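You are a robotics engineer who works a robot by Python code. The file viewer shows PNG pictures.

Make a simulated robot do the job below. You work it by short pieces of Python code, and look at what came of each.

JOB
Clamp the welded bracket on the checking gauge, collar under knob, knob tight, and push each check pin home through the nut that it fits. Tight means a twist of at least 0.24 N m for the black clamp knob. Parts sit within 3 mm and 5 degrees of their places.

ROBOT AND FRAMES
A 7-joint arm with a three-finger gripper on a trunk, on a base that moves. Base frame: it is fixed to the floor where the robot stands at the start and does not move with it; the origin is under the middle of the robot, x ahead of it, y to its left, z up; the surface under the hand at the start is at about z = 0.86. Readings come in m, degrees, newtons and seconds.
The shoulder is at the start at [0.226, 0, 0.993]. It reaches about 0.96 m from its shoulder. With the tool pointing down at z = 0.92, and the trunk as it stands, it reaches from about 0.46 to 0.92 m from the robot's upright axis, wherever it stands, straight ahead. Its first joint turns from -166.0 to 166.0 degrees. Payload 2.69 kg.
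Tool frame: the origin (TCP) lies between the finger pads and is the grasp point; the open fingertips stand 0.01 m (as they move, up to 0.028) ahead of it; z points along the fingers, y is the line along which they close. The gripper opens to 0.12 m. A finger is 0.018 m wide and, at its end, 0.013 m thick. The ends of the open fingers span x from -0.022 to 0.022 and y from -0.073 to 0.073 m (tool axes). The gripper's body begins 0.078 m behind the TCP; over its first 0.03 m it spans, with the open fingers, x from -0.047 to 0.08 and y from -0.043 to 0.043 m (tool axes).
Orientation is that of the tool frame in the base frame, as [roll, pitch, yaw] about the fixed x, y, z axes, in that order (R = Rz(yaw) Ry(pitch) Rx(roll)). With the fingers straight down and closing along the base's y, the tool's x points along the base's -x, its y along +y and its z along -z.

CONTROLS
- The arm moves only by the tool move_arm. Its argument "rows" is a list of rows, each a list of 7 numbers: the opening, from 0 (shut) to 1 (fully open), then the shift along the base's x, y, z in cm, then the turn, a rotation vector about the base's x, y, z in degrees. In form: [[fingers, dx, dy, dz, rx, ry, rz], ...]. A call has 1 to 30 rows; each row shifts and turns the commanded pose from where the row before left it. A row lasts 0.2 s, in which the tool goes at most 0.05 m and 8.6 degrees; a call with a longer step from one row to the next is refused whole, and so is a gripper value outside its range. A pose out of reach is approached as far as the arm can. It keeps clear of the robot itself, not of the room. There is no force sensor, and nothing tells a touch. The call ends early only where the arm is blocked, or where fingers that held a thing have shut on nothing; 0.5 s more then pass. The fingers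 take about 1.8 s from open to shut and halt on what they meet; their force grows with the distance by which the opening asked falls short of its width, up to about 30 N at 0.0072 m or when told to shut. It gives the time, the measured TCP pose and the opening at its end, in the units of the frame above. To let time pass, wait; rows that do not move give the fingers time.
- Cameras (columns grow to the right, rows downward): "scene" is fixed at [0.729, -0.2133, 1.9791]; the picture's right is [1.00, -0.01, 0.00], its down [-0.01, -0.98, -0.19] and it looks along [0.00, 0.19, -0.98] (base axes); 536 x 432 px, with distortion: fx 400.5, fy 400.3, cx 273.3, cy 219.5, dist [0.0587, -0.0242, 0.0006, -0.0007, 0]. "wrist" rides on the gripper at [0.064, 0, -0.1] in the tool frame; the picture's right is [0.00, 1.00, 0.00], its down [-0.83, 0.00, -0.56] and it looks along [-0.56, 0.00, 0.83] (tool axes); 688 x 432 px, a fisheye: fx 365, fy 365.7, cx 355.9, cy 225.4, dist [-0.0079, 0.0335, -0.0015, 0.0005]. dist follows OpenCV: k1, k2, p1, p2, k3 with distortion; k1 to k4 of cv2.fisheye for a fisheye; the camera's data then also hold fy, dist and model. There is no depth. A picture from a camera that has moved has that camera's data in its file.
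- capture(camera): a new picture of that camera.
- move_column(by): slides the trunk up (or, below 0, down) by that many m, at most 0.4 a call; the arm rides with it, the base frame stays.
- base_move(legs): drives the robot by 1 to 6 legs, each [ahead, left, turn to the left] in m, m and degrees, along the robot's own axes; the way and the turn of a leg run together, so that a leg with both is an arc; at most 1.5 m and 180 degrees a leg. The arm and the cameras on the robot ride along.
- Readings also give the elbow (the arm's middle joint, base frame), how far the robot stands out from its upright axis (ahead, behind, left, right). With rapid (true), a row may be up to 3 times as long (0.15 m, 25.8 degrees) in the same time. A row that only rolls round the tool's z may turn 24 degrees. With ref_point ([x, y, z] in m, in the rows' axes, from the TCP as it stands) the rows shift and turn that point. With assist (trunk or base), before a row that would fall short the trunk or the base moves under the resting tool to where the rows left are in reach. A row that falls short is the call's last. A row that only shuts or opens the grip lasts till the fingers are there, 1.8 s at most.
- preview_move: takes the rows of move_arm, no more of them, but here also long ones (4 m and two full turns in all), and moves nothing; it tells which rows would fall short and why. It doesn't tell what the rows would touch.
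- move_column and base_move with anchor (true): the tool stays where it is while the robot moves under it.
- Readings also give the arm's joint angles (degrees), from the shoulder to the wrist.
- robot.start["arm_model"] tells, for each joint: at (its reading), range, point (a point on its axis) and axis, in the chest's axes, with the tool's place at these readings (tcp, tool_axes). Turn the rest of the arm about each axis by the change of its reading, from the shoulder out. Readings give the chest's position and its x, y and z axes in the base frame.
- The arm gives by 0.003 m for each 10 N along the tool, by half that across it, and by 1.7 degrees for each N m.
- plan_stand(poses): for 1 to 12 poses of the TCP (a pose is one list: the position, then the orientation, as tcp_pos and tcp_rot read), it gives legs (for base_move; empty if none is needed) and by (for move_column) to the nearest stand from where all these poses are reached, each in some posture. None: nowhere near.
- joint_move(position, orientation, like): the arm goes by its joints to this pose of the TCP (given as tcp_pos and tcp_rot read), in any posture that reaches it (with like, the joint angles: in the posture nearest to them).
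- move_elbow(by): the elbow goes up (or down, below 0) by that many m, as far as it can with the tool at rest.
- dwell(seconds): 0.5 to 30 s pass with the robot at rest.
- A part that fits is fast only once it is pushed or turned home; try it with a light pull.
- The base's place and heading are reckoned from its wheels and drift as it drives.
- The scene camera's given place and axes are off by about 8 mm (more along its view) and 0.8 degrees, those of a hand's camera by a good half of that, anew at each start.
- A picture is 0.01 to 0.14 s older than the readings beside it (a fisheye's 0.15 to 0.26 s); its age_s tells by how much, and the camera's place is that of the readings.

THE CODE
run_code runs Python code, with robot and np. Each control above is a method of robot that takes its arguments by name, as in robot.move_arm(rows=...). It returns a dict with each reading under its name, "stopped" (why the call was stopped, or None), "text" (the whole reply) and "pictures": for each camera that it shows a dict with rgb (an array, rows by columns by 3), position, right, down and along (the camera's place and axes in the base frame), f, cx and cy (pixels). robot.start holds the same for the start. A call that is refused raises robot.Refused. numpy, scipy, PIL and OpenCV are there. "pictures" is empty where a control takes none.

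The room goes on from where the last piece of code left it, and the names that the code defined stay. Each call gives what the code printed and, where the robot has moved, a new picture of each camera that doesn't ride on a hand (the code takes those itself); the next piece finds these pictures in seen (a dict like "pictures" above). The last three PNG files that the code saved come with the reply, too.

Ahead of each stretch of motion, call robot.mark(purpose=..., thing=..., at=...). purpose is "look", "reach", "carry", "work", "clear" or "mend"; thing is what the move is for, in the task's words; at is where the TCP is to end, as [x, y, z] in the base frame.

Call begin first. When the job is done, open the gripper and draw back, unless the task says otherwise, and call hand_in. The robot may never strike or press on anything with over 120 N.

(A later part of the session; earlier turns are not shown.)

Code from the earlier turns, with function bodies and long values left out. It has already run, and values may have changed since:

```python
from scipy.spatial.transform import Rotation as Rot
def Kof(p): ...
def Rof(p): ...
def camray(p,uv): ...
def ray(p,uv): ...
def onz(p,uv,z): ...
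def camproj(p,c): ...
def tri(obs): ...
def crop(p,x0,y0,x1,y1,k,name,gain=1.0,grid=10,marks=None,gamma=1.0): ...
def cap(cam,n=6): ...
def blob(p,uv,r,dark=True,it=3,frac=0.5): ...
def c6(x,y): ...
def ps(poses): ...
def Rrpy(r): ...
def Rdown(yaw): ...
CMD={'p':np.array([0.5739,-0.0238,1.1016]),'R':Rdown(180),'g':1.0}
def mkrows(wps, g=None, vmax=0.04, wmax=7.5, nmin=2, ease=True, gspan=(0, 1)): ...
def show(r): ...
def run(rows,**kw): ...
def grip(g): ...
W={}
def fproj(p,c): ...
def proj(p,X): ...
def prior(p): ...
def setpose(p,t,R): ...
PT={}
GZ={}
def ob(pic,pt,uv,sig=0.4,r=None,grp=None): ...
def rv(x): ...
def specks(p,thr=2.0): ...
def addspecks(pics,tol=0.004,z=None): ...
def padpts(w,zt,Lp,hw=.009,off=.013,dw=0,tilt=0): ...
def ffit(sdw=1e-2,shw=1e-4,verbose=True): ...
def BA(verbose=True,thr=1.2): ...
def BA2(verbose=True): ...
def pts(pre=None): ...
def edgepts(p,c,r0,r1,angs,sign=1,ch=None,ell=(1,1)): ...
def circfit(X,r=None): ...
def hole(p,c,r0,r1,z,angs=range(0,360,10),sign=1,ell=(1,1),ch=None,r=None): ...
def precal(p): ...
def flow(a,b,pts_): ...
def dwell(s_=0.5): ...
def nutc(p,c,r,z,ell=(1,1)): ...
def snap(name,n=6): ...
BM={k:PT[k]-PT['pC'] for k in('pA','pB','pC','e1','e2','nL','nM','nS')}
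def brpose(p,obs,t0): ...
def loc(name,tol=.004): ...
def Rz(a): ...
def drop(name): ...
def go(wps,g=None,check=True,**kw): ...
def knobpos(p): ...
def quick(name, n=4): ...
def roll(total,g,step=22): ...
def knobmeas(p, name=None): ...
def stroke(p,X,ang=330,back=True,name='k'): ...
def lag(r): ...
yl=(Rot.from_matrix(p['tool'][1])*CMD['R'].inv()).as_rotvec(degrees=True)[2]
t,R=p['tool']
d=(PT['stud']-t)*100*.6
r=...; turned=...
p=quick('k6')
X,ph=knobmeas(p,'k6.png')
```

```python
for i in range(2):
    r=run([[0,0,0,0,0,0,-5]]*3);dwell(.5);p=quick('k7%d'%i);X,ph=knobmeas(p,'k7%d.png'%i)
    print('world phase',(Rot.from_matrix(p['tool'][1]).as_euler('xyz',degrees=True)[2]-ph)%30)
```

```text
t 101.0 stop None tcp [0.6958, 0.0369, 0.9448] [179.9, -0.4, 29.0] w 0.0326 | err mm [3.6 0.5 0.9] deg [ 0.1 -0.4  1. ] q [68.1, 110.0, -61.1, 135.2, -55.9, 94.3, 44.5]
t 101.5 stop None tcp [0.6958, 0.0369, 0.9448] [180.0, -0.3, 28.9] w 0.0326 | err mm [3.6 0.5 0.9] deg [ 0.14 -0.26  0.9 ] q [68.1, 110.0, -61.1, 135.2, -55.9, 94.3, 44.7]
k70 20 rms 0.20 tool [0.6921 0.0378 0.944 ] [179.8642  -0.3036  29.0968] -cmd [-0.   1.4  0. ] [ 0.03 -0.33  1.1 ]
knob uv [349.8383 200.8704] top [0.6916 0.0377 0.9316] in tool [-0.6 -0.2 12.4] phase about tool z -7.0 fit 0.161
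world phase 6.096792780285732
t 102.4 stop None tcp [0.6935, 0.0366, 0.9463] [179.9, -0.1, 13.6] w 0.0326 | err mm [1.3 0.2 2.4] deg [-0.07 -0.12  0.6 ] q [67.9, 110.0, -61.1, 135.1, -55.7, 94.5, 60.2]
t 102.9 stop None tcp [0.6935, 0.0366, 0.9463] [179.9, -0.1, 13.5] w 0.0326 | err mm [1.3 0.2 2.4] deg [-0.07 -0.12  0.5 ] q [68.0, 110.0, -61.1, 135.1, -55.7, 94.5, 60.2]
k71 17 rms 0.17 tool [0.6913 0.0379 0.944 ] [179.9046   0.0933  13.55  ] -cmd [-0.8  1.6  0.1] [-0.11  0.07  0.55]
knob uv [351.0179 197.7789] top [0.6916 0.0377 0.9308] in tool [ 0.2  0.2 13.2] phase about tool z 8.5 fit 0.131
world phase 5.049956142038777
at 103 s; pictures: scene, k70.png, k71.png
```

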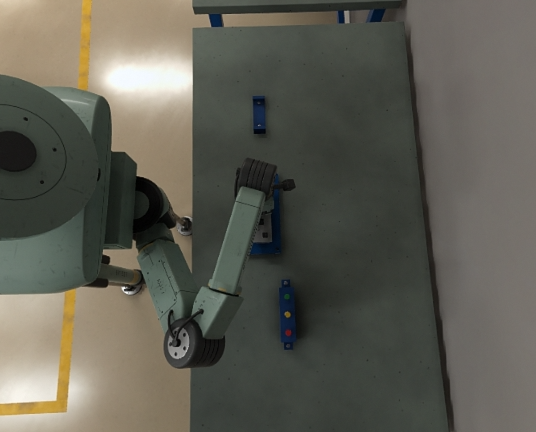

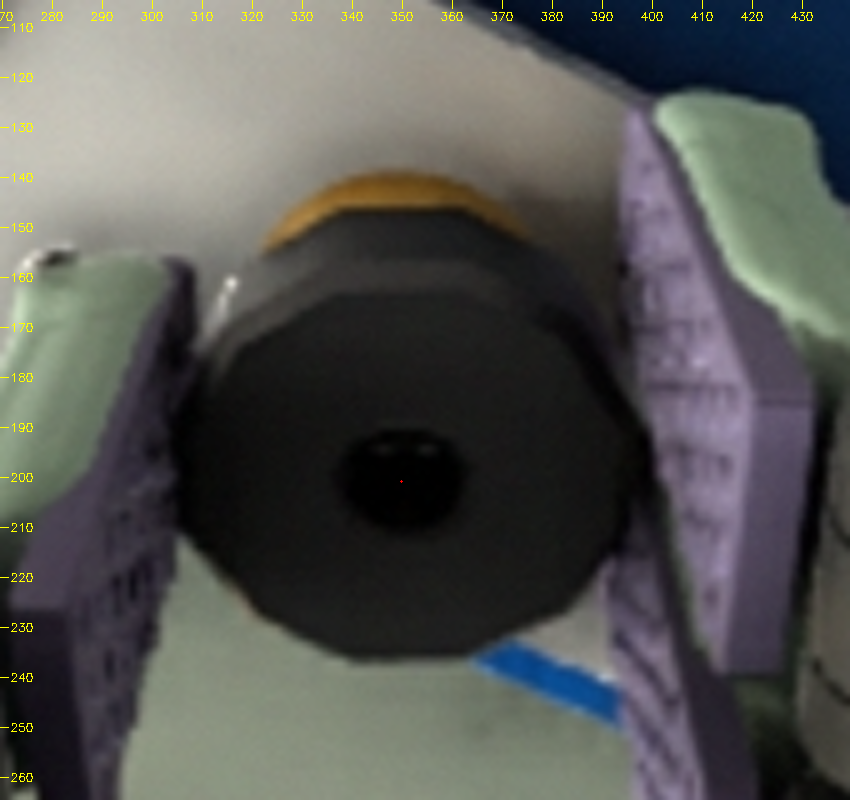

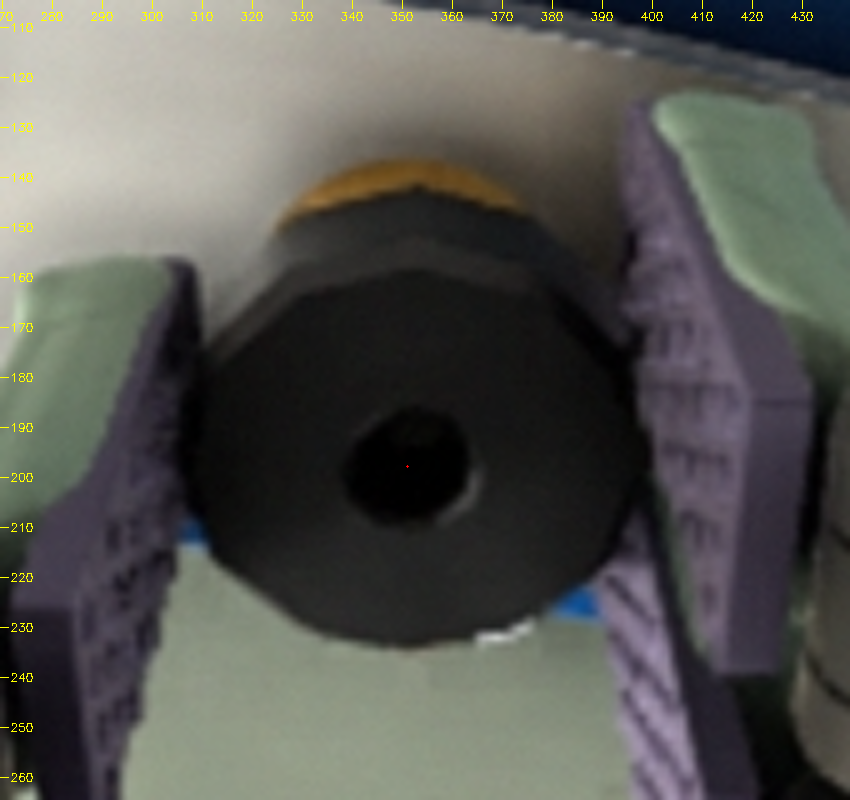

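```python
robot.mark(purpose='clear',thing='black clamp knob',at=[0.692,0.036,0.972])
grip(.37)
p=quick('k8');knobmeas(p,'c.png')
robot.mark(purpose='reach',thing='green check pin',at=[0.758,-0.207,0.926])
r=go([([0.6922,0.036,0.966],None),([0.70,0.01,0.975],Rdown(24)),([0.752,-0.185,0.968],Rdown(88)),([0.7587,-0.2068,0.955],Rdown(91.5))],g=.25,gspan=(.25,.8))
dwell(.5)
w22=snap('w22');loc('w22')
crop(w22,0,0,688,432,2,'a.png',1.5,grid=20,marks=proj(w22,[PT[b] for b in PT]))
crop(w22,300,120,410,240,8,'b.png',1.8)
```

```text
t 103.8 stop None tcp [0.6935, 0.0365, 0.9463] [180.0, 0.0, 12.8] w 0.0443 | err mm [1.3 0.1 2.4] deg [-0.   0.  -0.2] q [68.1, 110.2, -61.2, 135.1, -55.6, 94.3, 60.6]
k8 18 rms 0.24 tool [0.6912 0.0378 0.9441] [179.966    0.0026  12.957 ] -cmd [-1.   1.5  0.2] [-0.03 -0.01 -0.04]
knob uv [350.8346 197.7011] top [0.6916 0.0377 0.9312] in tool [ 0.4  0.2 13. ] phase about tool z 9.5 fit 0.092
t 106.9 stop None tcp [0.7605, -0.2058, 0.9556] [-179.8, 0.1, 91.7] w 0.0295 | err mm [1.8 1.  0.6] deg [-0.11  0.2   0.2 ] q [90.5, 105.0, -68.4, 113.9, -67.0, 103.0, -62.8]
t 107.4 stop None tcp [0.7605, -0.2055, 0.9555] [-179.8, 0.1, 91.5] w 0.0295 | err mm [1.8 1.3 0.5] deg [-0.11  0.2  -0.  ] q [90.5, 105.1, -68.4, 114.1, -67.0, 102.9, -62.7]
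w22 40 rms 0.14 d mm [-0.3 -0.7 -0.7] deg [-0.05 -0.03  0.02] tool-cmd [-0.   2.1  0.1] [-0.14  0.13  0.25]
he mm [-0.9  1.9  1.8] +- [0.3 0.2 1. ] deg [ 0.13 -0.06 -0.32] +- [0.05 0.05 0.1 ]
{'bolt': (0.871, 0.0011), 'gtop': (0.8993, 0.001), 'plate0': (0.8801, 0.001), 'table': (0.8575, 0.001)} {1: array([-0.0013,  0.002 , -0.    ,  0.0005, -0.0004,  0.0004])}
bad []
at 107 s; pictures: scene, c.png, a.png, b.png
```

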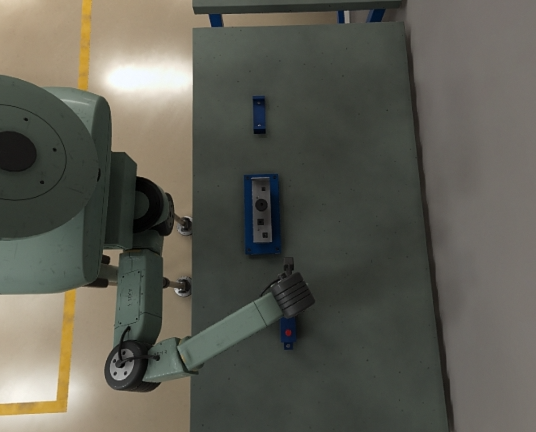

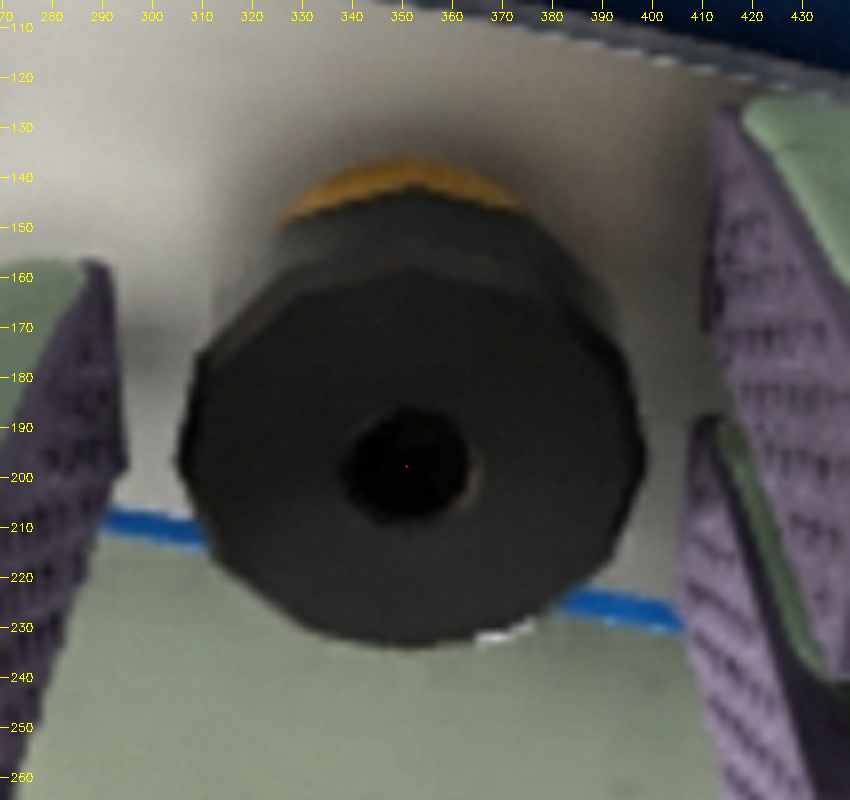

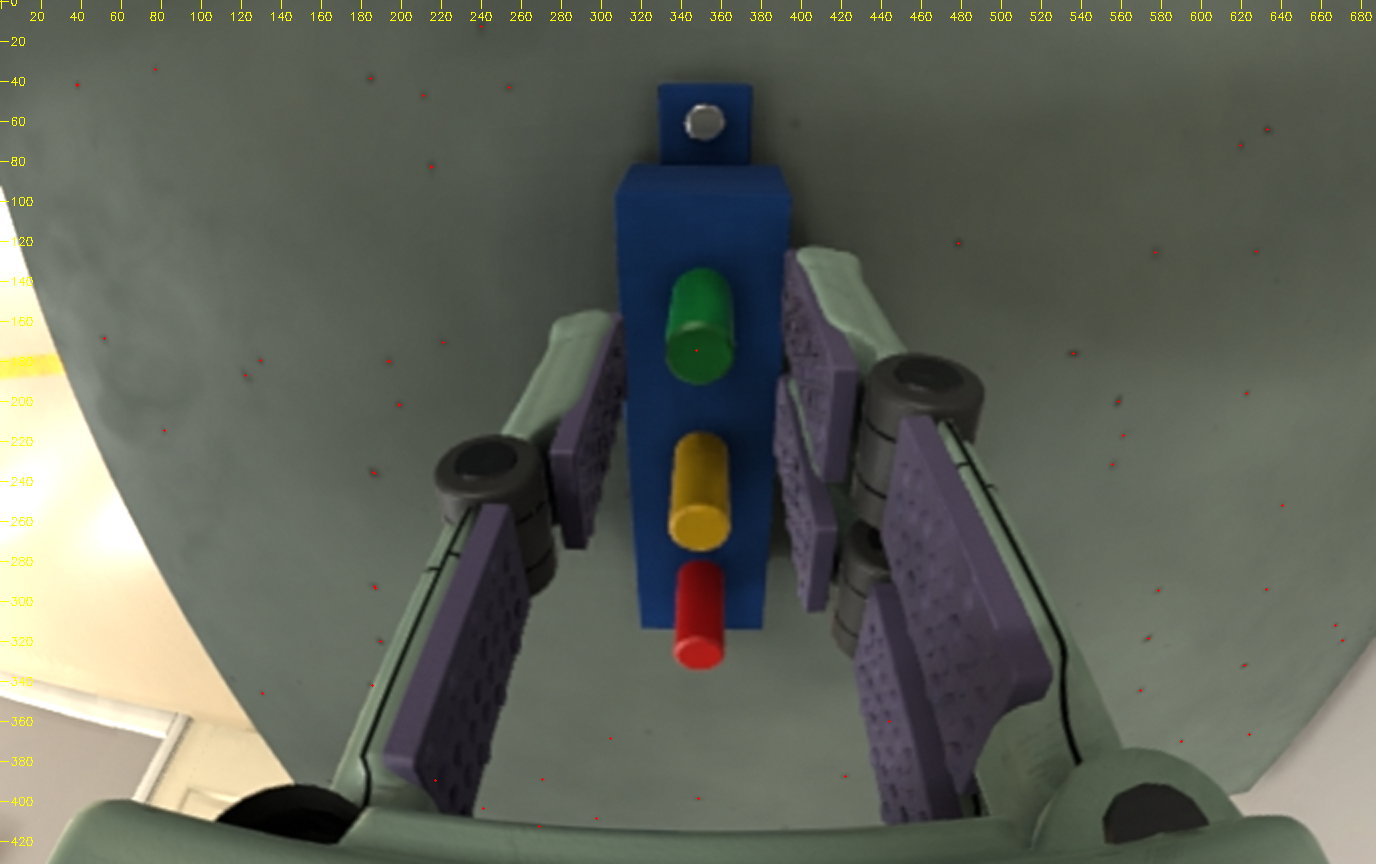

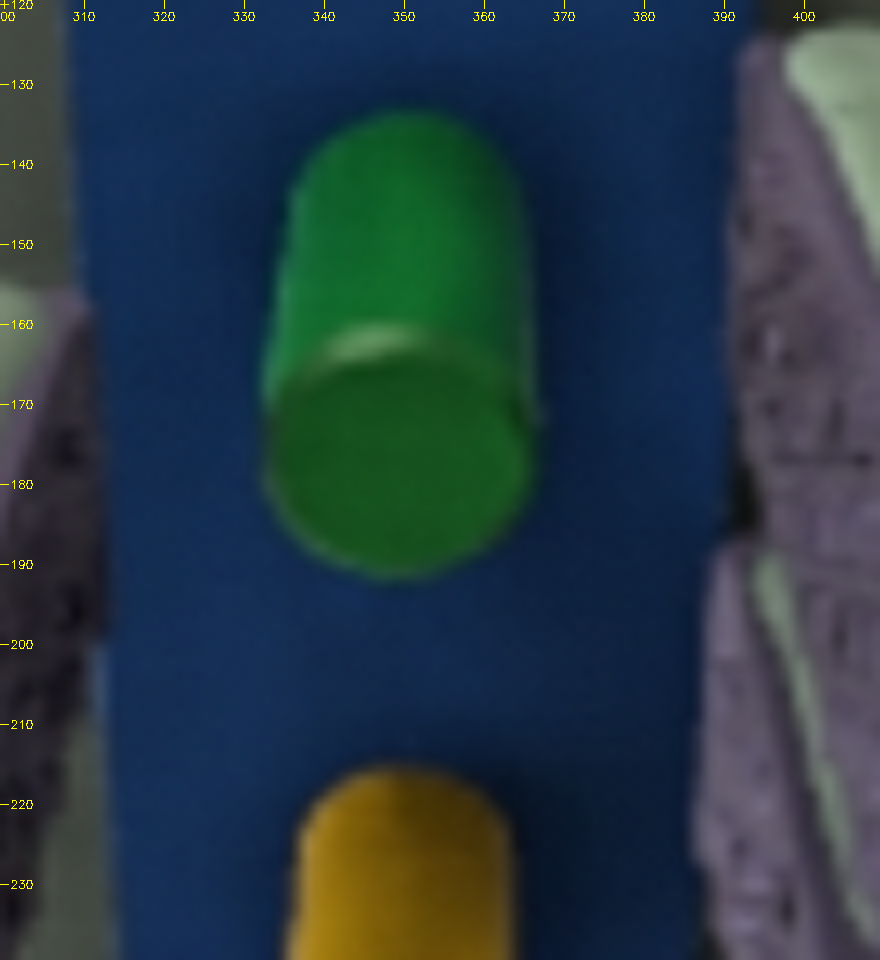

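```python
ob('w22','green',(349.3,177.2),.3);ob('w22','yellow',(349.2,263.7),.4);ob('w22','red',(349.2,325.7),.4)
ob('w1','green',(215,381.3),.6);ob('w1','yellow',(198,391.5),.6);ob('w1','red',(183,399),.6)
ob('s0','yellow',(240+381/8-.5,265+396/8-.5));ob('s0','red',(240+387/8-.5,265+542/8-.5))
ob('w22','r1',(319.5,313.3),.5,grp='rack');ob('w15','r1',(584.5,126),.6);ob('w22','r2',(380.3,313.8),.5,grp='rack');ob('w15','r2',(600.5,203.5),.6)
BA2(['w22']);pts('green');pts('yellow');pts('r')
zr=GZ['rack']
uv,Xb,rr,er,e=hole(w22,(350.3,146),10,18,zr,angs=range(185,356,10),sign=-1,ch=(0,1,-.6),ell=(1,.92));print('green base',Xb,rr*2e3)
uv,Xt,rr,er,e2=hole(w22,(349.3,176.5),13,21,PT['green'][2]-.0008,angs=range(5,176,10),sign=-1,ch=(0,1,-.6),ell=(1,.9));print('green top',Xt,rr*2e3)
t,R=w22['tool'];print(t)
```

```text
w22 45 rms 0.14 d mm [-0.2 -0.7 -0.7] deg [-0.06 -0.03  0.03] tool-cmd [-0.   2.1  0. ] [-0.15  0.14  0.25]
he mm [-0.9  1.9  1.8] +- [0.3 0.2 1. ] deg [ 0.13 -0.06 -0.32] +- [0.05 0.05 0.1 ]
{'bolt': (0.871, 0.0011), 'gtop': (0.8993, 0.001), 'plate0': (0.8801, 0.001), 'rack': (0.8911, 0.0011), 'table': (0.8575, 0.001)} {1: array([-0.0013,  0.002 , -0.    ,  0.0005, -0.0003,  0.0003])}
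bad []
green [ 0.7579 -0.2062  0.9224]
yellow [ 0.759  -0.2498  0.9236]
red [ 0.7601 -0.2948  0.9228]
r1 [ 0.7408 -0.3207  0.8911]
r2 [ 0.7806 -0.3195  0.8911]
green base [ 0.7578 -0.2059  0.8911] 13.846071989773197
green top [ 0.7578 -0.2064  0.9216] 13.688594854492324
[ 0.7587 -0.2047  0.955 ]
at 107 s; pictures: none, as the robot has not moved
```

```python
r=run([[.24,-.09,-.16,-.6,0,0,0],[.22,0,0,-1.1,0,0,0],[.2,0,0,-.8,0,0,0],[.18,0,0,-.4,0,0,0]])
dwell(.5);p=quick('g0');g0=p
d=(np.array([.7578,-.2061])-p['tool'][0][:2])*100;print(d)
r=run(([[.15,float(d[0]),float(d[1]),0,0,0,0]] if np.linalg.norm(d)>.04 else [])+[[0,0,0,0,0,0,0]])
g1=quick('g1')
crop(g0,300,120,410,260,7,'a.png',1.8);crop(g1,300,120,410,260,7,'b.png',1.8)
```

```text
t 108.4 stop None tcp [0.7585, -0.2084, 0.9279] [-179.9, 0.2, 91.6] w 0.0212 | err mm [0.7 0.  1.9] deg [-0.2   0.09  0.1 ] q [91.8, 104.4, -72.0, 116.5, -69.0, 99.3, -63.1]
t 108.9 stop None tcp [0.7585, -0.2084, 0.9282] [-179.9, 0.2, 91.6] w 0.0212 | err mm [0.7 0.  2.2] deg [-0.2   0.09  0.1 ] q [91.8, 104.4, -72.0, 116.5, -69.0, 99.3, -63.1]
g0 35 rms 0.24 tool [ 0.7572 -0.2071  0.9266] [-179.8939    0.1982   91.8064] -cmd [-0.6  1.3  0.6] [-0.2   0.1   0.31]
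[0.0607 0.0951]
t 109.8 stop None tcp [0.7596, -0.2068, 0.9254] [-179.9, 0.2, 91.6] w 0.0126 | err mm [ 1.2  0.6 -0.6] deg [-0.2   0.09  0.1 ] q [91.8, 104.4, -72.0, 116.6, -69.0, 99.2, -63.0]
g1 35 rms 0.25 tool [ 0.7573 -0.206   0.9258] [-179.8929    0.1804   91.7817] -cmd [-1.1  1.5 -0.2] [-0.18  0.1   0.28]
at 110 s; pictures: scene, a.png, b.png
```

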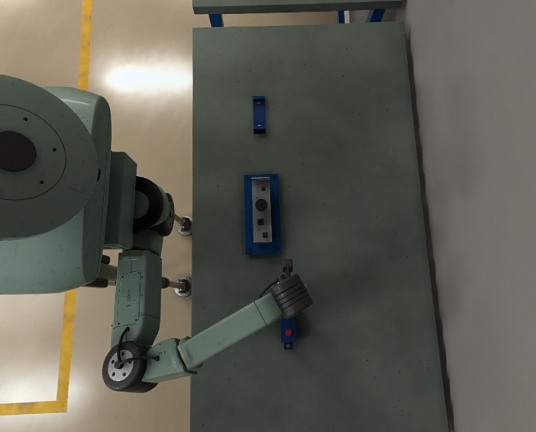

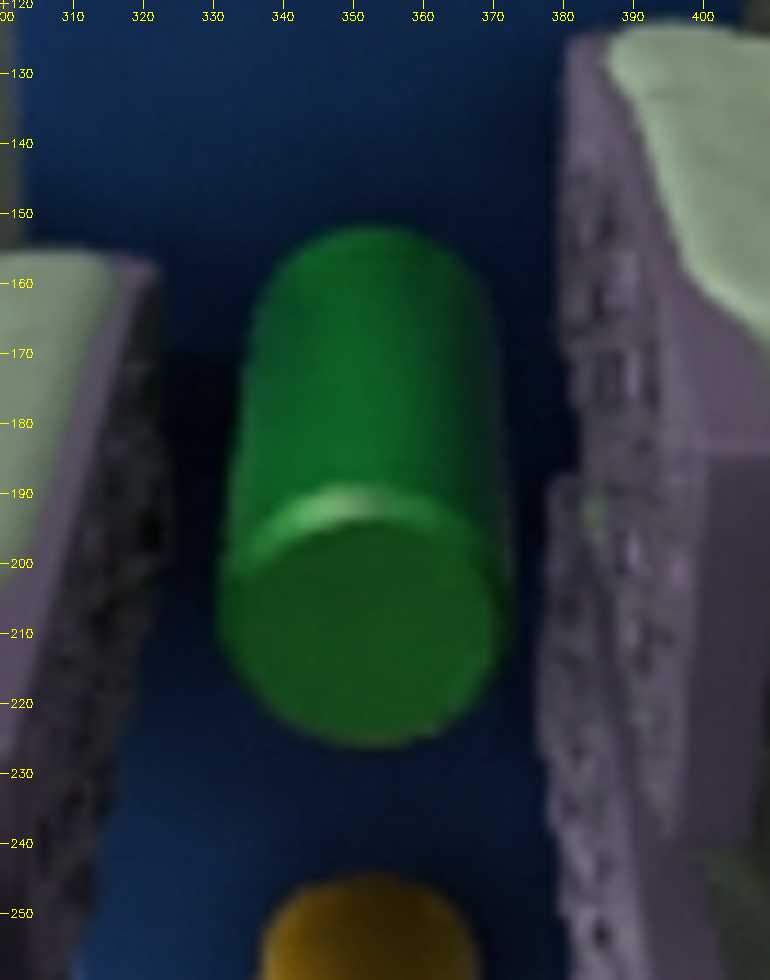

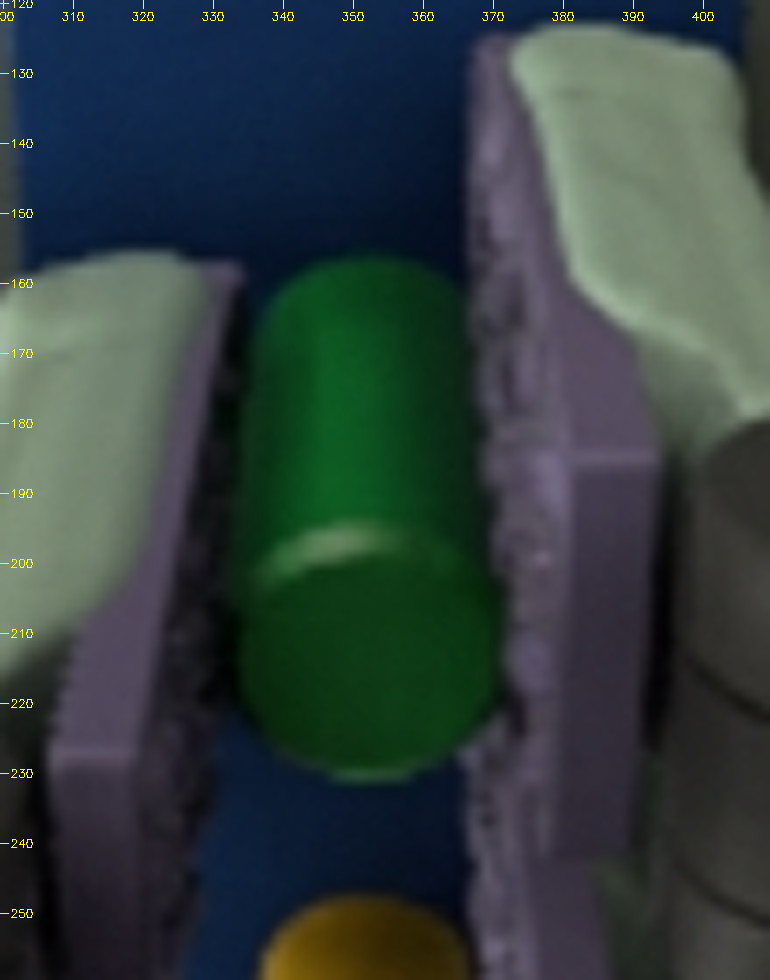

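```python
robot.mark(purpose='carry',thing='green check pin',at=[0.758,-0.207,0.972])
r=run([[0,0,0,.6,0,0,0],[0,0,0,1.1,0,0,0],[0,0,0,1.2,0,0,0],[0,0,0,1.1,0,0,0],[0,0,0,.6,0,0,0]])
dwell(.5);g2=quick('g2',10)
crop(g2,315,105,390,240,8,'a.png',1.8);crop(g2,330,115,375,170,20,'b.png',2.5,grid=5)
```

```text
t 111.2 stop None tcp [0.7585, -0.2069, 0.9726] [-179.9, 0.2, 91.6] w 0.0126 | err mm [0.1 0.5 0.6] deg [-0.2   0.09  0.1 ] q [91.0, 107.5, -67.6, 112.5, -64.8, 103.0, -63.9]
t 111.7 stop None tcp [0.7586, -0.2068, 0.9723] [-179.9, 0.2, 91.6] w 0.0126 | err mm [0.2 0.6 0.3] deg [-0.2   0.09  0.1 ] q [91.0, 107.5, -67.6, 112.5, -64.8, 103.0, -63.9]
g2 42 rms 0.16 tool [ 0.7577 -0.2064  0.9724] [-179.8727    0.1997   91.7908] -cmd [-0.7  1.1  0.4] [-0.2   0.12  0.29]
at 112 s; pictures: scene, a.png, b.png
```

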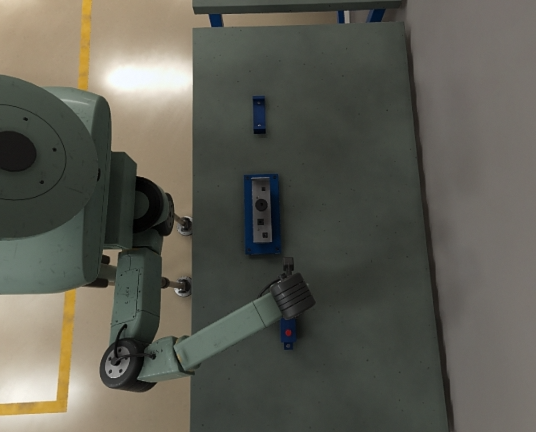

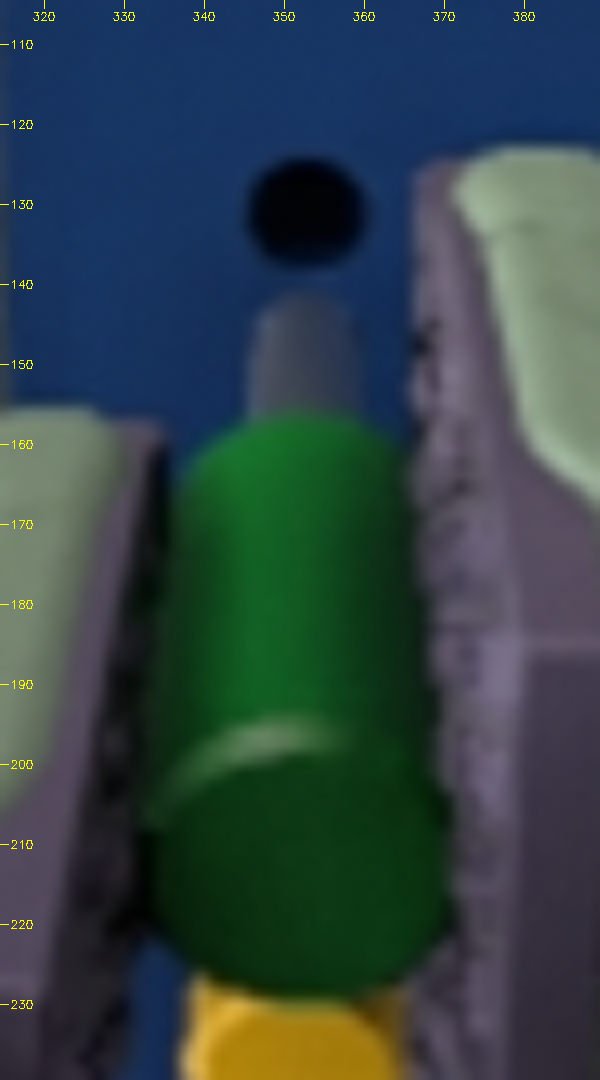

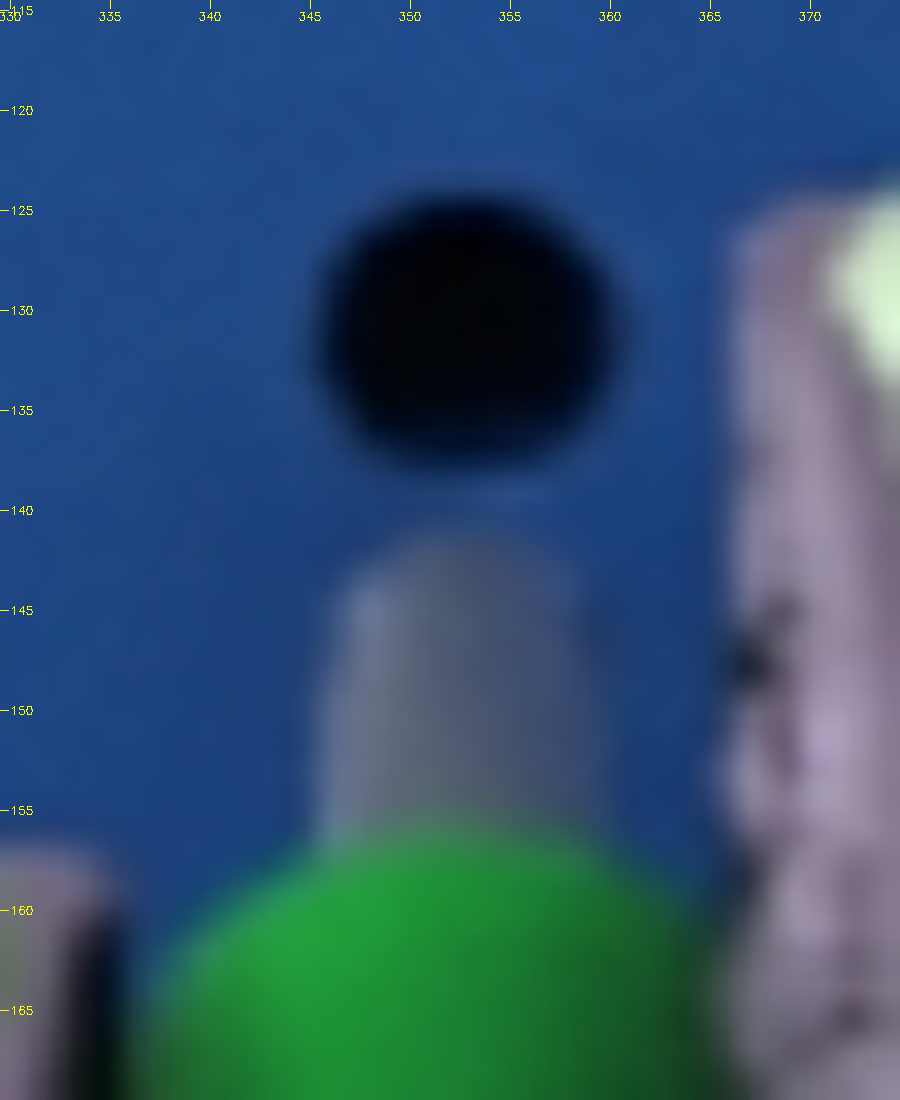

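```python
def pinfit(p,pg,ch,tipuv,wid,holeuv=None):
    # p: picture with pin lifted; pg: picture at the grasp. Returns handle bottom and axis in camera axes
    dz=p['tool'][0][2]-pg['tool'][0][2];zb=GZ['rack']+dz;zt=zb+.0318
    c=proj(p,np.r_[p['tool'][0][:2],zb])[0]
    uv,Xb,rb,er,e=hole(p,c,12,21,zb,angs=range(215,326,6),sign=-1,ch=ch,ell=(1,.9),r=.00692)
    c=proj(p,np.r_[p['tool'][0][:2],zt])[0]
    uv,Xt,rt,er2,e2=hole(p,c,15,24,zt,angs=range(45,136,6),sign=-1,ch=ch,ell=(1,.85),r=.0063)
    t,R=p['tool'];print('handle bottom in tool',R.T@(Xb-t)*1e3,'top',R.T@(Xt-t)*1e3,er,er2)
    if holeuv is not None:
        uv,Xh,rh,er,_=hole(p,holeuv,4,12,GZ['rack'],ell=(1,.93));tg,Rg=pg['tool'];print('rack hole',Xh,rh*2e3,'in tool at grasp',Rg.T@(Xh-tg)*1e3)
    (u0,u1,v)=wid;dist=np.linalg.norm(Xb-[0,0,.015]-p['position']);a=np.arccos(camray(p,(u0,v))[0]@camray(p,(u1,v))[0]);dia=a*dist;print('dia',dia*1e3)
    hb=R.T@(Xb-t)
    for rt_ in(dia/2,dia/2-.0006,dia/2-.0012):
        Ls=np.arange(.01,.045,.0001);vv=proj(p,[t+R@(hb+[rt_,0,L]) for L in Ls]);i=np.abs(vv[:,1]-tipuv[1]).argmin();print('tip radius',round(rt_*1e3,1),'length',round(Ls[i]*1e3,1),'u',vv[i,0],tipuv[0])
    crop(p,315,105,390,240,8,'a.png',1.8,marks=np.r_[e,e2])
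    return hb,dia
hbG,dG=pinfit(g2,g1,(-1,1,-.3),(352.8,140.8),(345.4,359.7,154),(352.8,131))
for n,k,a in(('gS','w0',(465,213.6)),('gM','w0',(334.5,215.5)),('gL','w0',(372.3,205.3)),('gS','w1',(371.7,199)),('gM','w1',(265.3,281)),('gL','w1',(282,253.7))):
    print(n,hole(W[k],a,1,7,GZ['gtop'])[2]*2e3)
pts('N');pts('g');print({k:np.round(v*1e3,1) for k,v in BM.items()})
```

```text
handle bottom in tool [-0.2104  0.559  34.687 ] top [-0.2223  0.9172  2.8859] 8.735351181162355e-05 7.510331298979725e-05
rack hole [ 0.7577 -0.2056  0.8911] 7.579400440698342 in tool at grasp [ 0.499   0.4948 34.6849]
dia 6.262968969999638
tip radius 3.1 length 27.6 u 353.1103916130793 352.8
tip radius 2.5 length 29.2 u 353.1383927069754 352.8
tip radius 1.9 length 30.8 u 353.165846373504 352.8
gS 4.284377783143387
gM 5.653490776256742
gL 7.910057301907696
gS 4.406924847389669
gM 6.0831274189594335
gL 7.829337487768187
NL [ 0.6886 -0.0054  0.9103]
NM [ 0.7007 -0.0416  0.9092]
NS [0.6975 0.0874 0.9017]
gS [0.6966 0.0878 0.8993]
gL [ 0.6881 -0.0054  0.8993]
gM [ 0.7002 -0.042   0.8993]
green [ 0.7579 -0.2062  0.9224]
{'pA': array([-11.7,  26.6,   0. ]), 'pB': array([ -9.3, -63.3,  -0. ]), 'pC': array([0., 0., 0.]), 'e1': array([-22.4, -98.9,  -0. ]), 'e2': array([ 28.1, -97.6,  -0. ]), 'nL': array([ -2.9, -43.2,   8.3]), 'nM': array([  9.1, -79.7,   6.8]), 'nS': array([ 5.9, 50.1,  5. ])}
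at 112 s; pictures: a.png
```

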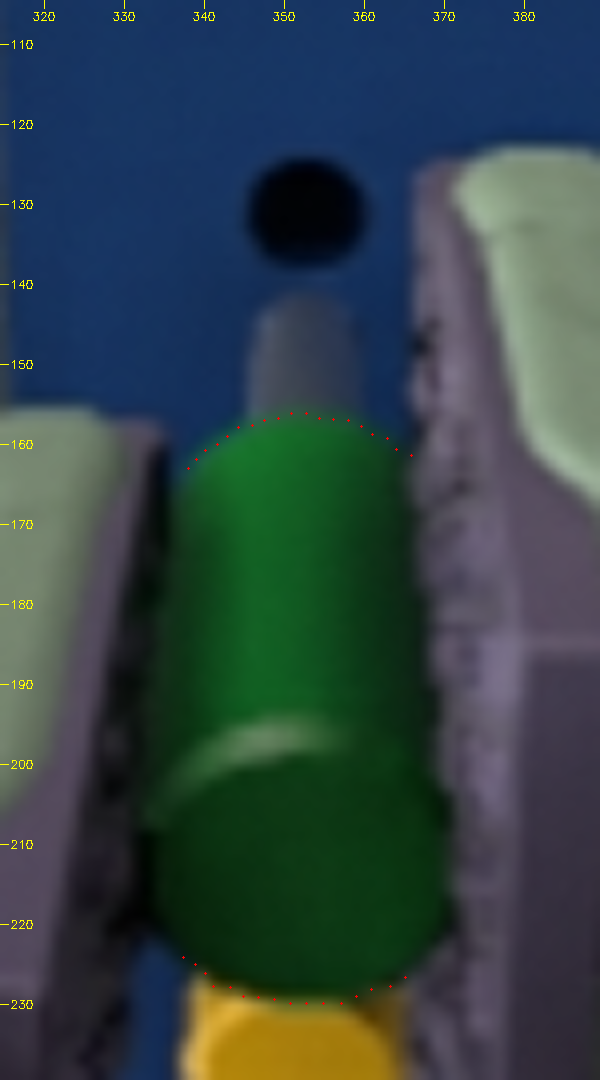

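```python
robot.mark(purpose='carry',thing='green check pin',at=[0.7017,-0.043,0.977])
RP=Rot.from_rotvec([.15,-.1,0],degrees=True)*Rdown(91.5)
r=go([([0.752,-0.19,0.983],None),([0.706,-0.055,0.986],RP),([0.7017,-0.043,0.982],None),([0.7017,-0.043,0.977],None)],vmax=.035)
dwell(.5)
g3=snap('g3',10);loc('g3')
def nutob(name,key,r_,z,ell):
    p=W[name];c=proj(p,np.r_[PT[key][:2],z])[0];ob(name,key,nutc(p,c,r_,z,(1,ell)),.4)
addspecks(['w20'],tol=.003)
nutob('w20','NS',5,.907,.75);ob('w20','NL',(355.6,62),.5)
nutob('g3','NM',5.8,.909,.93)
nutob('w14','NL',9,.9103,.75);nutob('w14','NM',6.2,.909,.65)
BA2(['g3','w20']);pts('N')
TIP=np.array([0,.00045,.0645])
def tiperr(p,key):
    t,R=p['tool'];tip=t+R@TIP;d=PT[key]-tip;print('tip',tip,'to nut mm',np.round(d*1e3,2));return d
tiperr(g3,'NM')
crop(g3,0,0,688,432,2,'a.png',1.5,grid=20)
crop(g3,325,105,380,175,14,'b.png',2.5,grid=5,marks=proj(g3,[PT['NM'],g3['tool'][0]+g3['tool'][1]@TIP]))
```

```text
t 113.6 stop None tcp [0.7032, -0.0458, 0.9765] [180.0, -0.1, 91.8] w 0.0126 | err mm [ 1.5 -2.8 -0.5] deg [-0.05  0.1   0.3 ] q [83.1, 111.9, -58.9, 130.2, -53.1, 97.1, -36.1]
t 114.1 stop None tcp [0.7031, -0.0456, 0.9766] [180.0, -0.1, 91.8] w 0.0126 | err mm [ 1.4 -2.6 -0.4] deg [-0.05  0.1   0.3 ] q [83.1, 111.9, -58.8, 130.2, -53.1, 97.1, -36.0]
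g3 40 rms 0.19 d mm [ 0.8 -0.4 -0.1] deg [ 0.03  0.01 -0.09] tool-cmd [ 0.3 -1.  -1.8] [-0.02  0.03  0.26]
he mm [-0.9  1.9  1.8] +- [0.3 0.2 1. ] deg [ 0.12 -0.06 -0.32] +- [0.05 0.05 0.1 ]
{'bolt': (0.8711, 0.0011), 'gtop': (0.8994, 0.001), 'plate0': (0.8802, 0.001), 'rack': (0.8912, 0.0011), 'table': (0.8576, 0.001)} {1: array([-0.0011,  0.0019, -0.    ,  0.0005, -0.0003,  0.0002])}
bad []
[342.7469 258.9076] [0.6969 0.088  0.907 ] 4.73 0.09
[348.5778 137.9406] [ 0.7005 -0.041   0.909 ] 5.25 0.19
[332.581  264.4269] [ 0.6887 -0.0055  0.9103] 8.17 0.2
[348.1649 312.4301] [ 0.7008 -0.0416  0.909 ] 6.34 0.1
g3 41 rms 0.23 d mm [ 0.8 -0.5 -0.2] deg [ 0.04  0.02 -0.1 ] tool-cmd [ 0.4 -1.1 -1.7] [-0.    0.04  0.27]
w20 29 rms 0.20 d mm [ 0.1 -0.3  0.7] deg [-0.04 -0.02 -0.05] tool-cmd [-2.6  1.4  2.6] [0.16 0.23 0.47]
he mm [-0.8  1.9  1.8] +- [0.2 0.2 1. ] deg [ 0.13 -0.06 -0.32] +- [0.04 0.05 0.1 ]
{'bolt': (0.871, 0.0011), 'gtop': (0.8993, 0.001), 'plate0': (0.8802, 0.001), 'rack': (0.8911, 0.0011), 'table': (0.8575, 0.001)} {1: array([-0.0011,  0.0019,  0.    ,  0.0006, -0.0003,  0.0004])}
bad []
NL [ 0.6886 -0.0055  0.9102]
NM [ 0.7007 -0.0413  0.9093]
NS [0.6971 0.0881 0.907 ]
tip [ 0.7026 -0.0439  0.9108] to nut mm [-1.96  2.57 -1.48]
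at 114 s; pictures: scene, a.png, b.png
```

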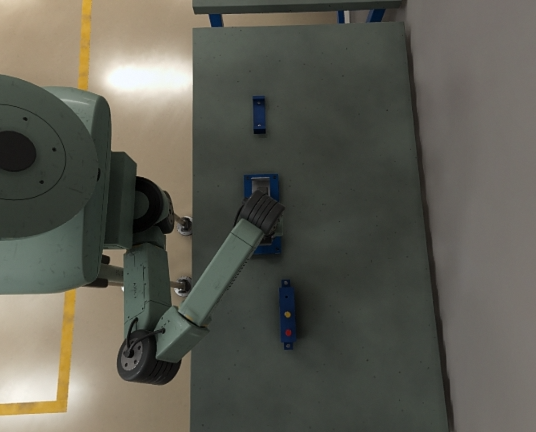

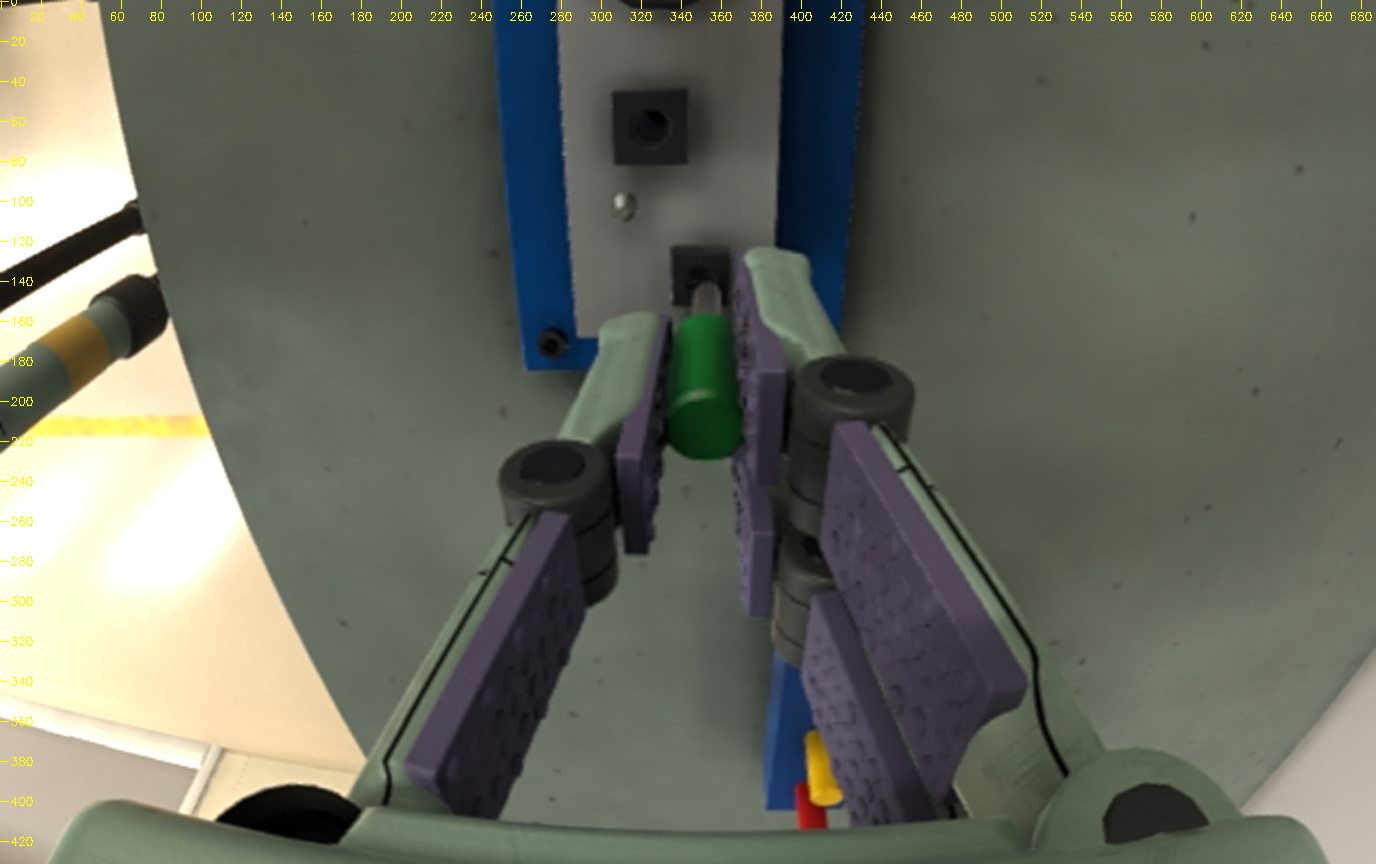

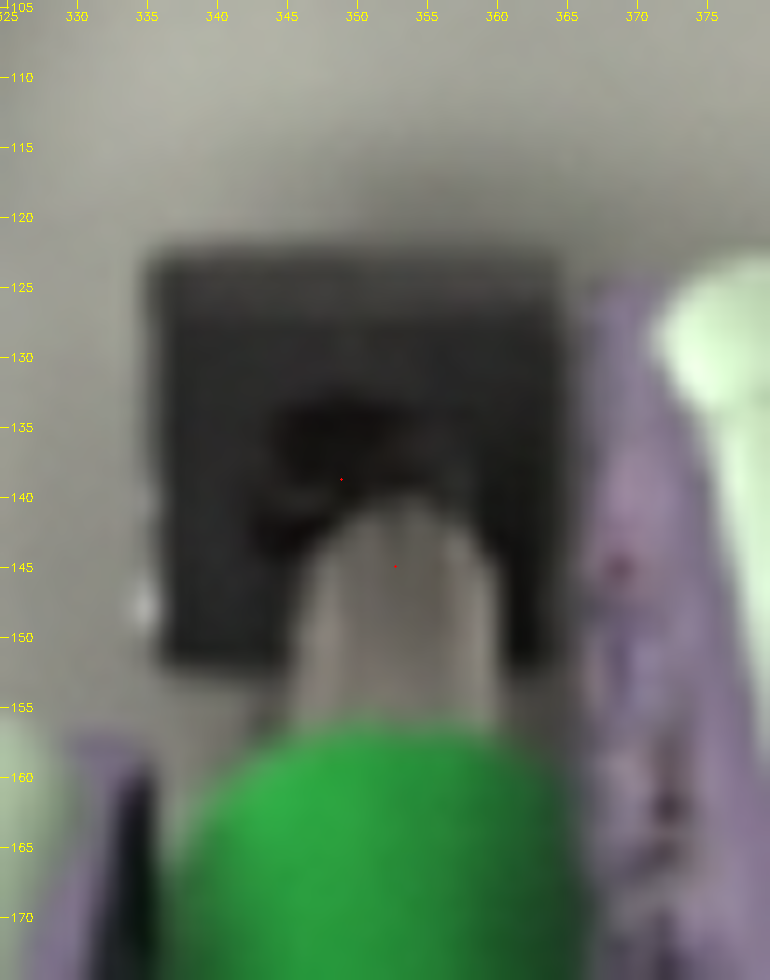

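```python
ob('g3','NM',(349.8,140.1),.3);BA2(['g3']);pts('N')
TIP=np.array([0,.00055,.0645])
d=tiperr(g3,'NM')
print('direct',(onz(g3,(349.8,140.1),PT['NM'][2])-(g3['tool'][0]+g3['tool'][1]@TIP))*1e3)
r=run([[0,float(d[0]*100),float(d[1]*100),0,0,0,0]]);dwell(.5)
g4=quick('g4',10);d=tiperr(g4,'NM')
crop(g4,325,105,380,175,14,'b.png',2.5,grid=5,marks=proj(g4,[PT['NM'],g4['tool'][0]+g4['tool'][1]@TIP]))
```

```text
g3 41 rms 0.20 d mm [ 0.6 -0.4 -0.3] deg [ 0.01 -0.01 -0.1 ] tool-cmd [ 0.3 -1.  -1.8] [-0.03  0.01  0.27]
he mm [-0.8  1.9  1.8] +- [0.2 0.2 1. ] deg [ 0.12 -0.06 -0.32] +- [0.04 0.05 0.1 ]
{'bolt': (0.871, 0.0011), 'gtop': (0.8993, 0.001), 'plate0': (0.8801, 0.001), 'rack': (0.8911, 0.0011), 'table': (0.8575, 0.001)} {1: array([-0.0011,  0.0019,  0.    ,  0.0006, -0.0003,  0.0004])}
bad []
NL [ 0.6886 -0.0055  0.9101]
NM [ 0.7009 -0.0419  0.9089]
NS [0.6971 0.0881 0.9069]
tip [ 0.7026 -0.0438  0.9107] to nut mm [-1.74  1.95 -1.8 ]
direct [-1.605   1.8076 -1.8033]
t 114.5 stop None tcp [0.7015, -0.0437, 0.9759] [179.9, 0.0, 91.8] w 0.0126 | err mm [ 1.5 -2.6 -1.1] deg [-0.15 -0.    0.3 ] q [83.1, 112.0, -58.6, 130.6, -52.9, 97.0, -35.6]
t 115.0 stop None tcp [0.7016, -0.0438, 0.9759] [180.0, -0.1, 91.8] w 0.0126 | err mm [ 1.6 -2.7 -1.1] deg [-0.05  0.1   0.3 ] q [83.1, 112.0, -58.6, 130.6, -52.9, 97.0, -35.6]
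g4 39 rms 0.12 tool [ 0.6999 -0.042   0.9751] [179.9053  -0.0745  91.795 ] -cmd [-0.  -0.9 -1.9] [-0.07  0.01  0.29]
tip [ 0.7006 -0.0419  0.9106] to nut mm [ 0.28  0.01 -1.76]
at 115 s; pictures: scene, b.png
```

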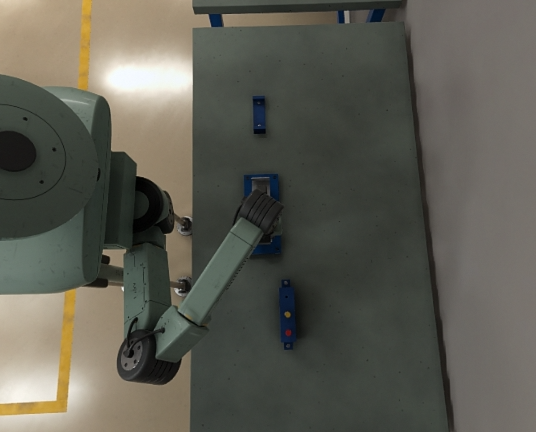

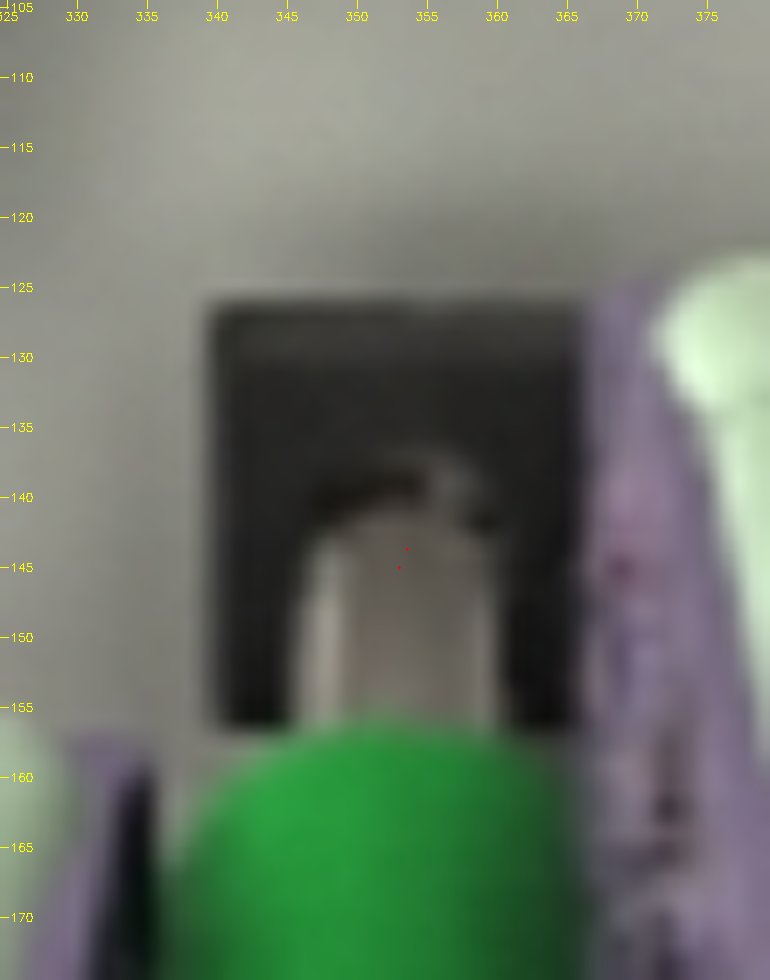

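```python
robot.mark(purpose='work',thing='green check pin',at=[0.7,-0.041,0.943])
r=run([[0,.02,0,-.2,0,0,0],[0,0,0,-.25,0,0,0],[0,0,0,-.3,0,0,0]]);dwell(.5)
g5=quick('g5',6);d=tiperr(g5,'NM')
crop(g5,315,105,390,240,8,'b.png',2.2,grid=5,marks=proj(g5,[PT['NM'],g5['tool'][0]+g5['tool'][1]@TIP]))
```

```text
t 115.9 stop None tcp [0.7012, -0.0436, 0.9695] [179.9, 0.5, 91.5] w 0.0126 | err mm [ 1.  -2.5  0. ] deg [-0.65 -0.01 -0.  ] q [83.0, 112.0, -59.2, 131.5, -53.6, 96.4, -35.1]
t 116.4 stop None tcp [0.7012, -0.0435, 0.9691] [179.9, 0.5, 91.5] w 0.0126 | err mm [ 1.  -2.4 -0.4] deg [-0.65 -0.01 -0.  ] q [83.0, 112.0, -59.3, 131.5, -53.7, 96.4, -35.1]
g5 33 rms 0.16 tool [ 0.6996 -0.0413  0.9692] [179.7399   0.3811  91.7607] -cmd [-0.6 -0.3 -0.3] [-0.52 -0.17  0.26]
tip [ 0.7004 -0.0418  0.9047] to nut mm [ 0.43 -0.12  4.15]
at 116 s; pictures: scene, b.png
```

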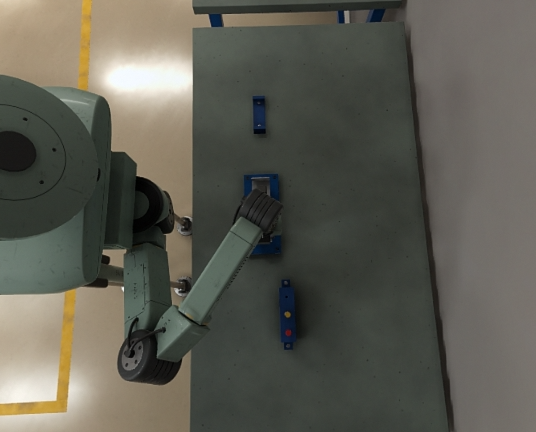

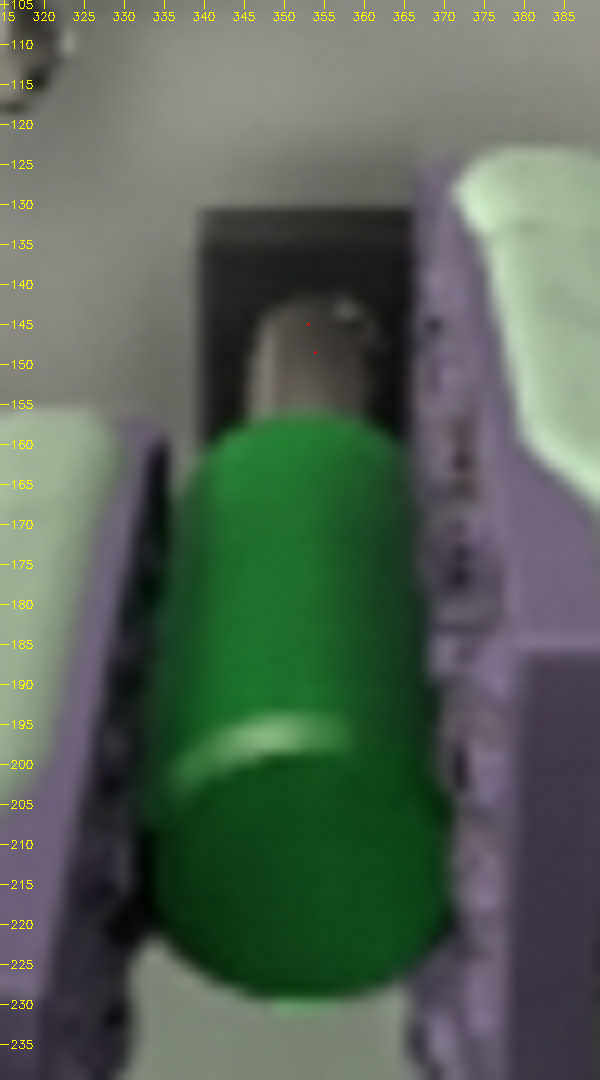

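```python
r=run([[0,0,-.03,-.3,0,0,0],[0,0,0,-.3,0,0,0],[0,0,0,-.3,0,0,0]])
if r['tcp_pos'][2]-CMD['p'][2]<.003:
    r=run([[0,0,0,-.4,0,0,0],[0,0,0,-.4,0,0,0],[0,0,0,-.4,0,0,0]])
dwell(.5)
g6=quick('g6',6);d=tiperr(g6,'NM')
crop(g6,315,105,390,240,8,'b.png',2.2,grid=5,marks=proj(g6,[PT['NM'],g6['tool'][0]+g6['tool'][1]@TIP]))
```

```text
t 117.4 stop None tcp [0.7017, -0.0424, 0.9606] [180.0, 0.3, 91.6] w 0.0126 | err mm [ 1.5 -1.   0.1] deg [-0.45  0.09  0.1 ] q [82.9, 111.4, -60.3, 132.4, -54.7, 95.6, -34.9]
t 118.2 stop None tcp [0.7014, -0.0439, 0.9497] [179.8, 0.3, 91.6] w 0.0126 | err mm [ 1.2 -2.5  1.2] deg [-0.44 -0.11  0.1 ] q [83.1, 110.7, -61.5, 133.5, -55.9, 94.7, -34.6]
t 118.7 stop None tcp [0.7014, -0.0439, 0.9496] [179.8, 0.3, 91.6] w 0.0126 | err mm [ 1.2 -2.5  1.1] deg [-0.44 -0.11  0.1 ] q [83.1, 110.7, -61.5, 133.5, -56.0, 94.7, -34.6]
g6 36 rms 0.12 tool [ 0.6995 -0.0418  0.9492] [179.6724   0.2149  91.7836] -cmd [-0.7 -0.4  0.7] [-0.36 -0.23  0.28]
tip [ 0.7004 -0.042   0.8847] to nut mm [ 0.46  0.1  24.13]
at 119 s; pictures: scene, b.png
```

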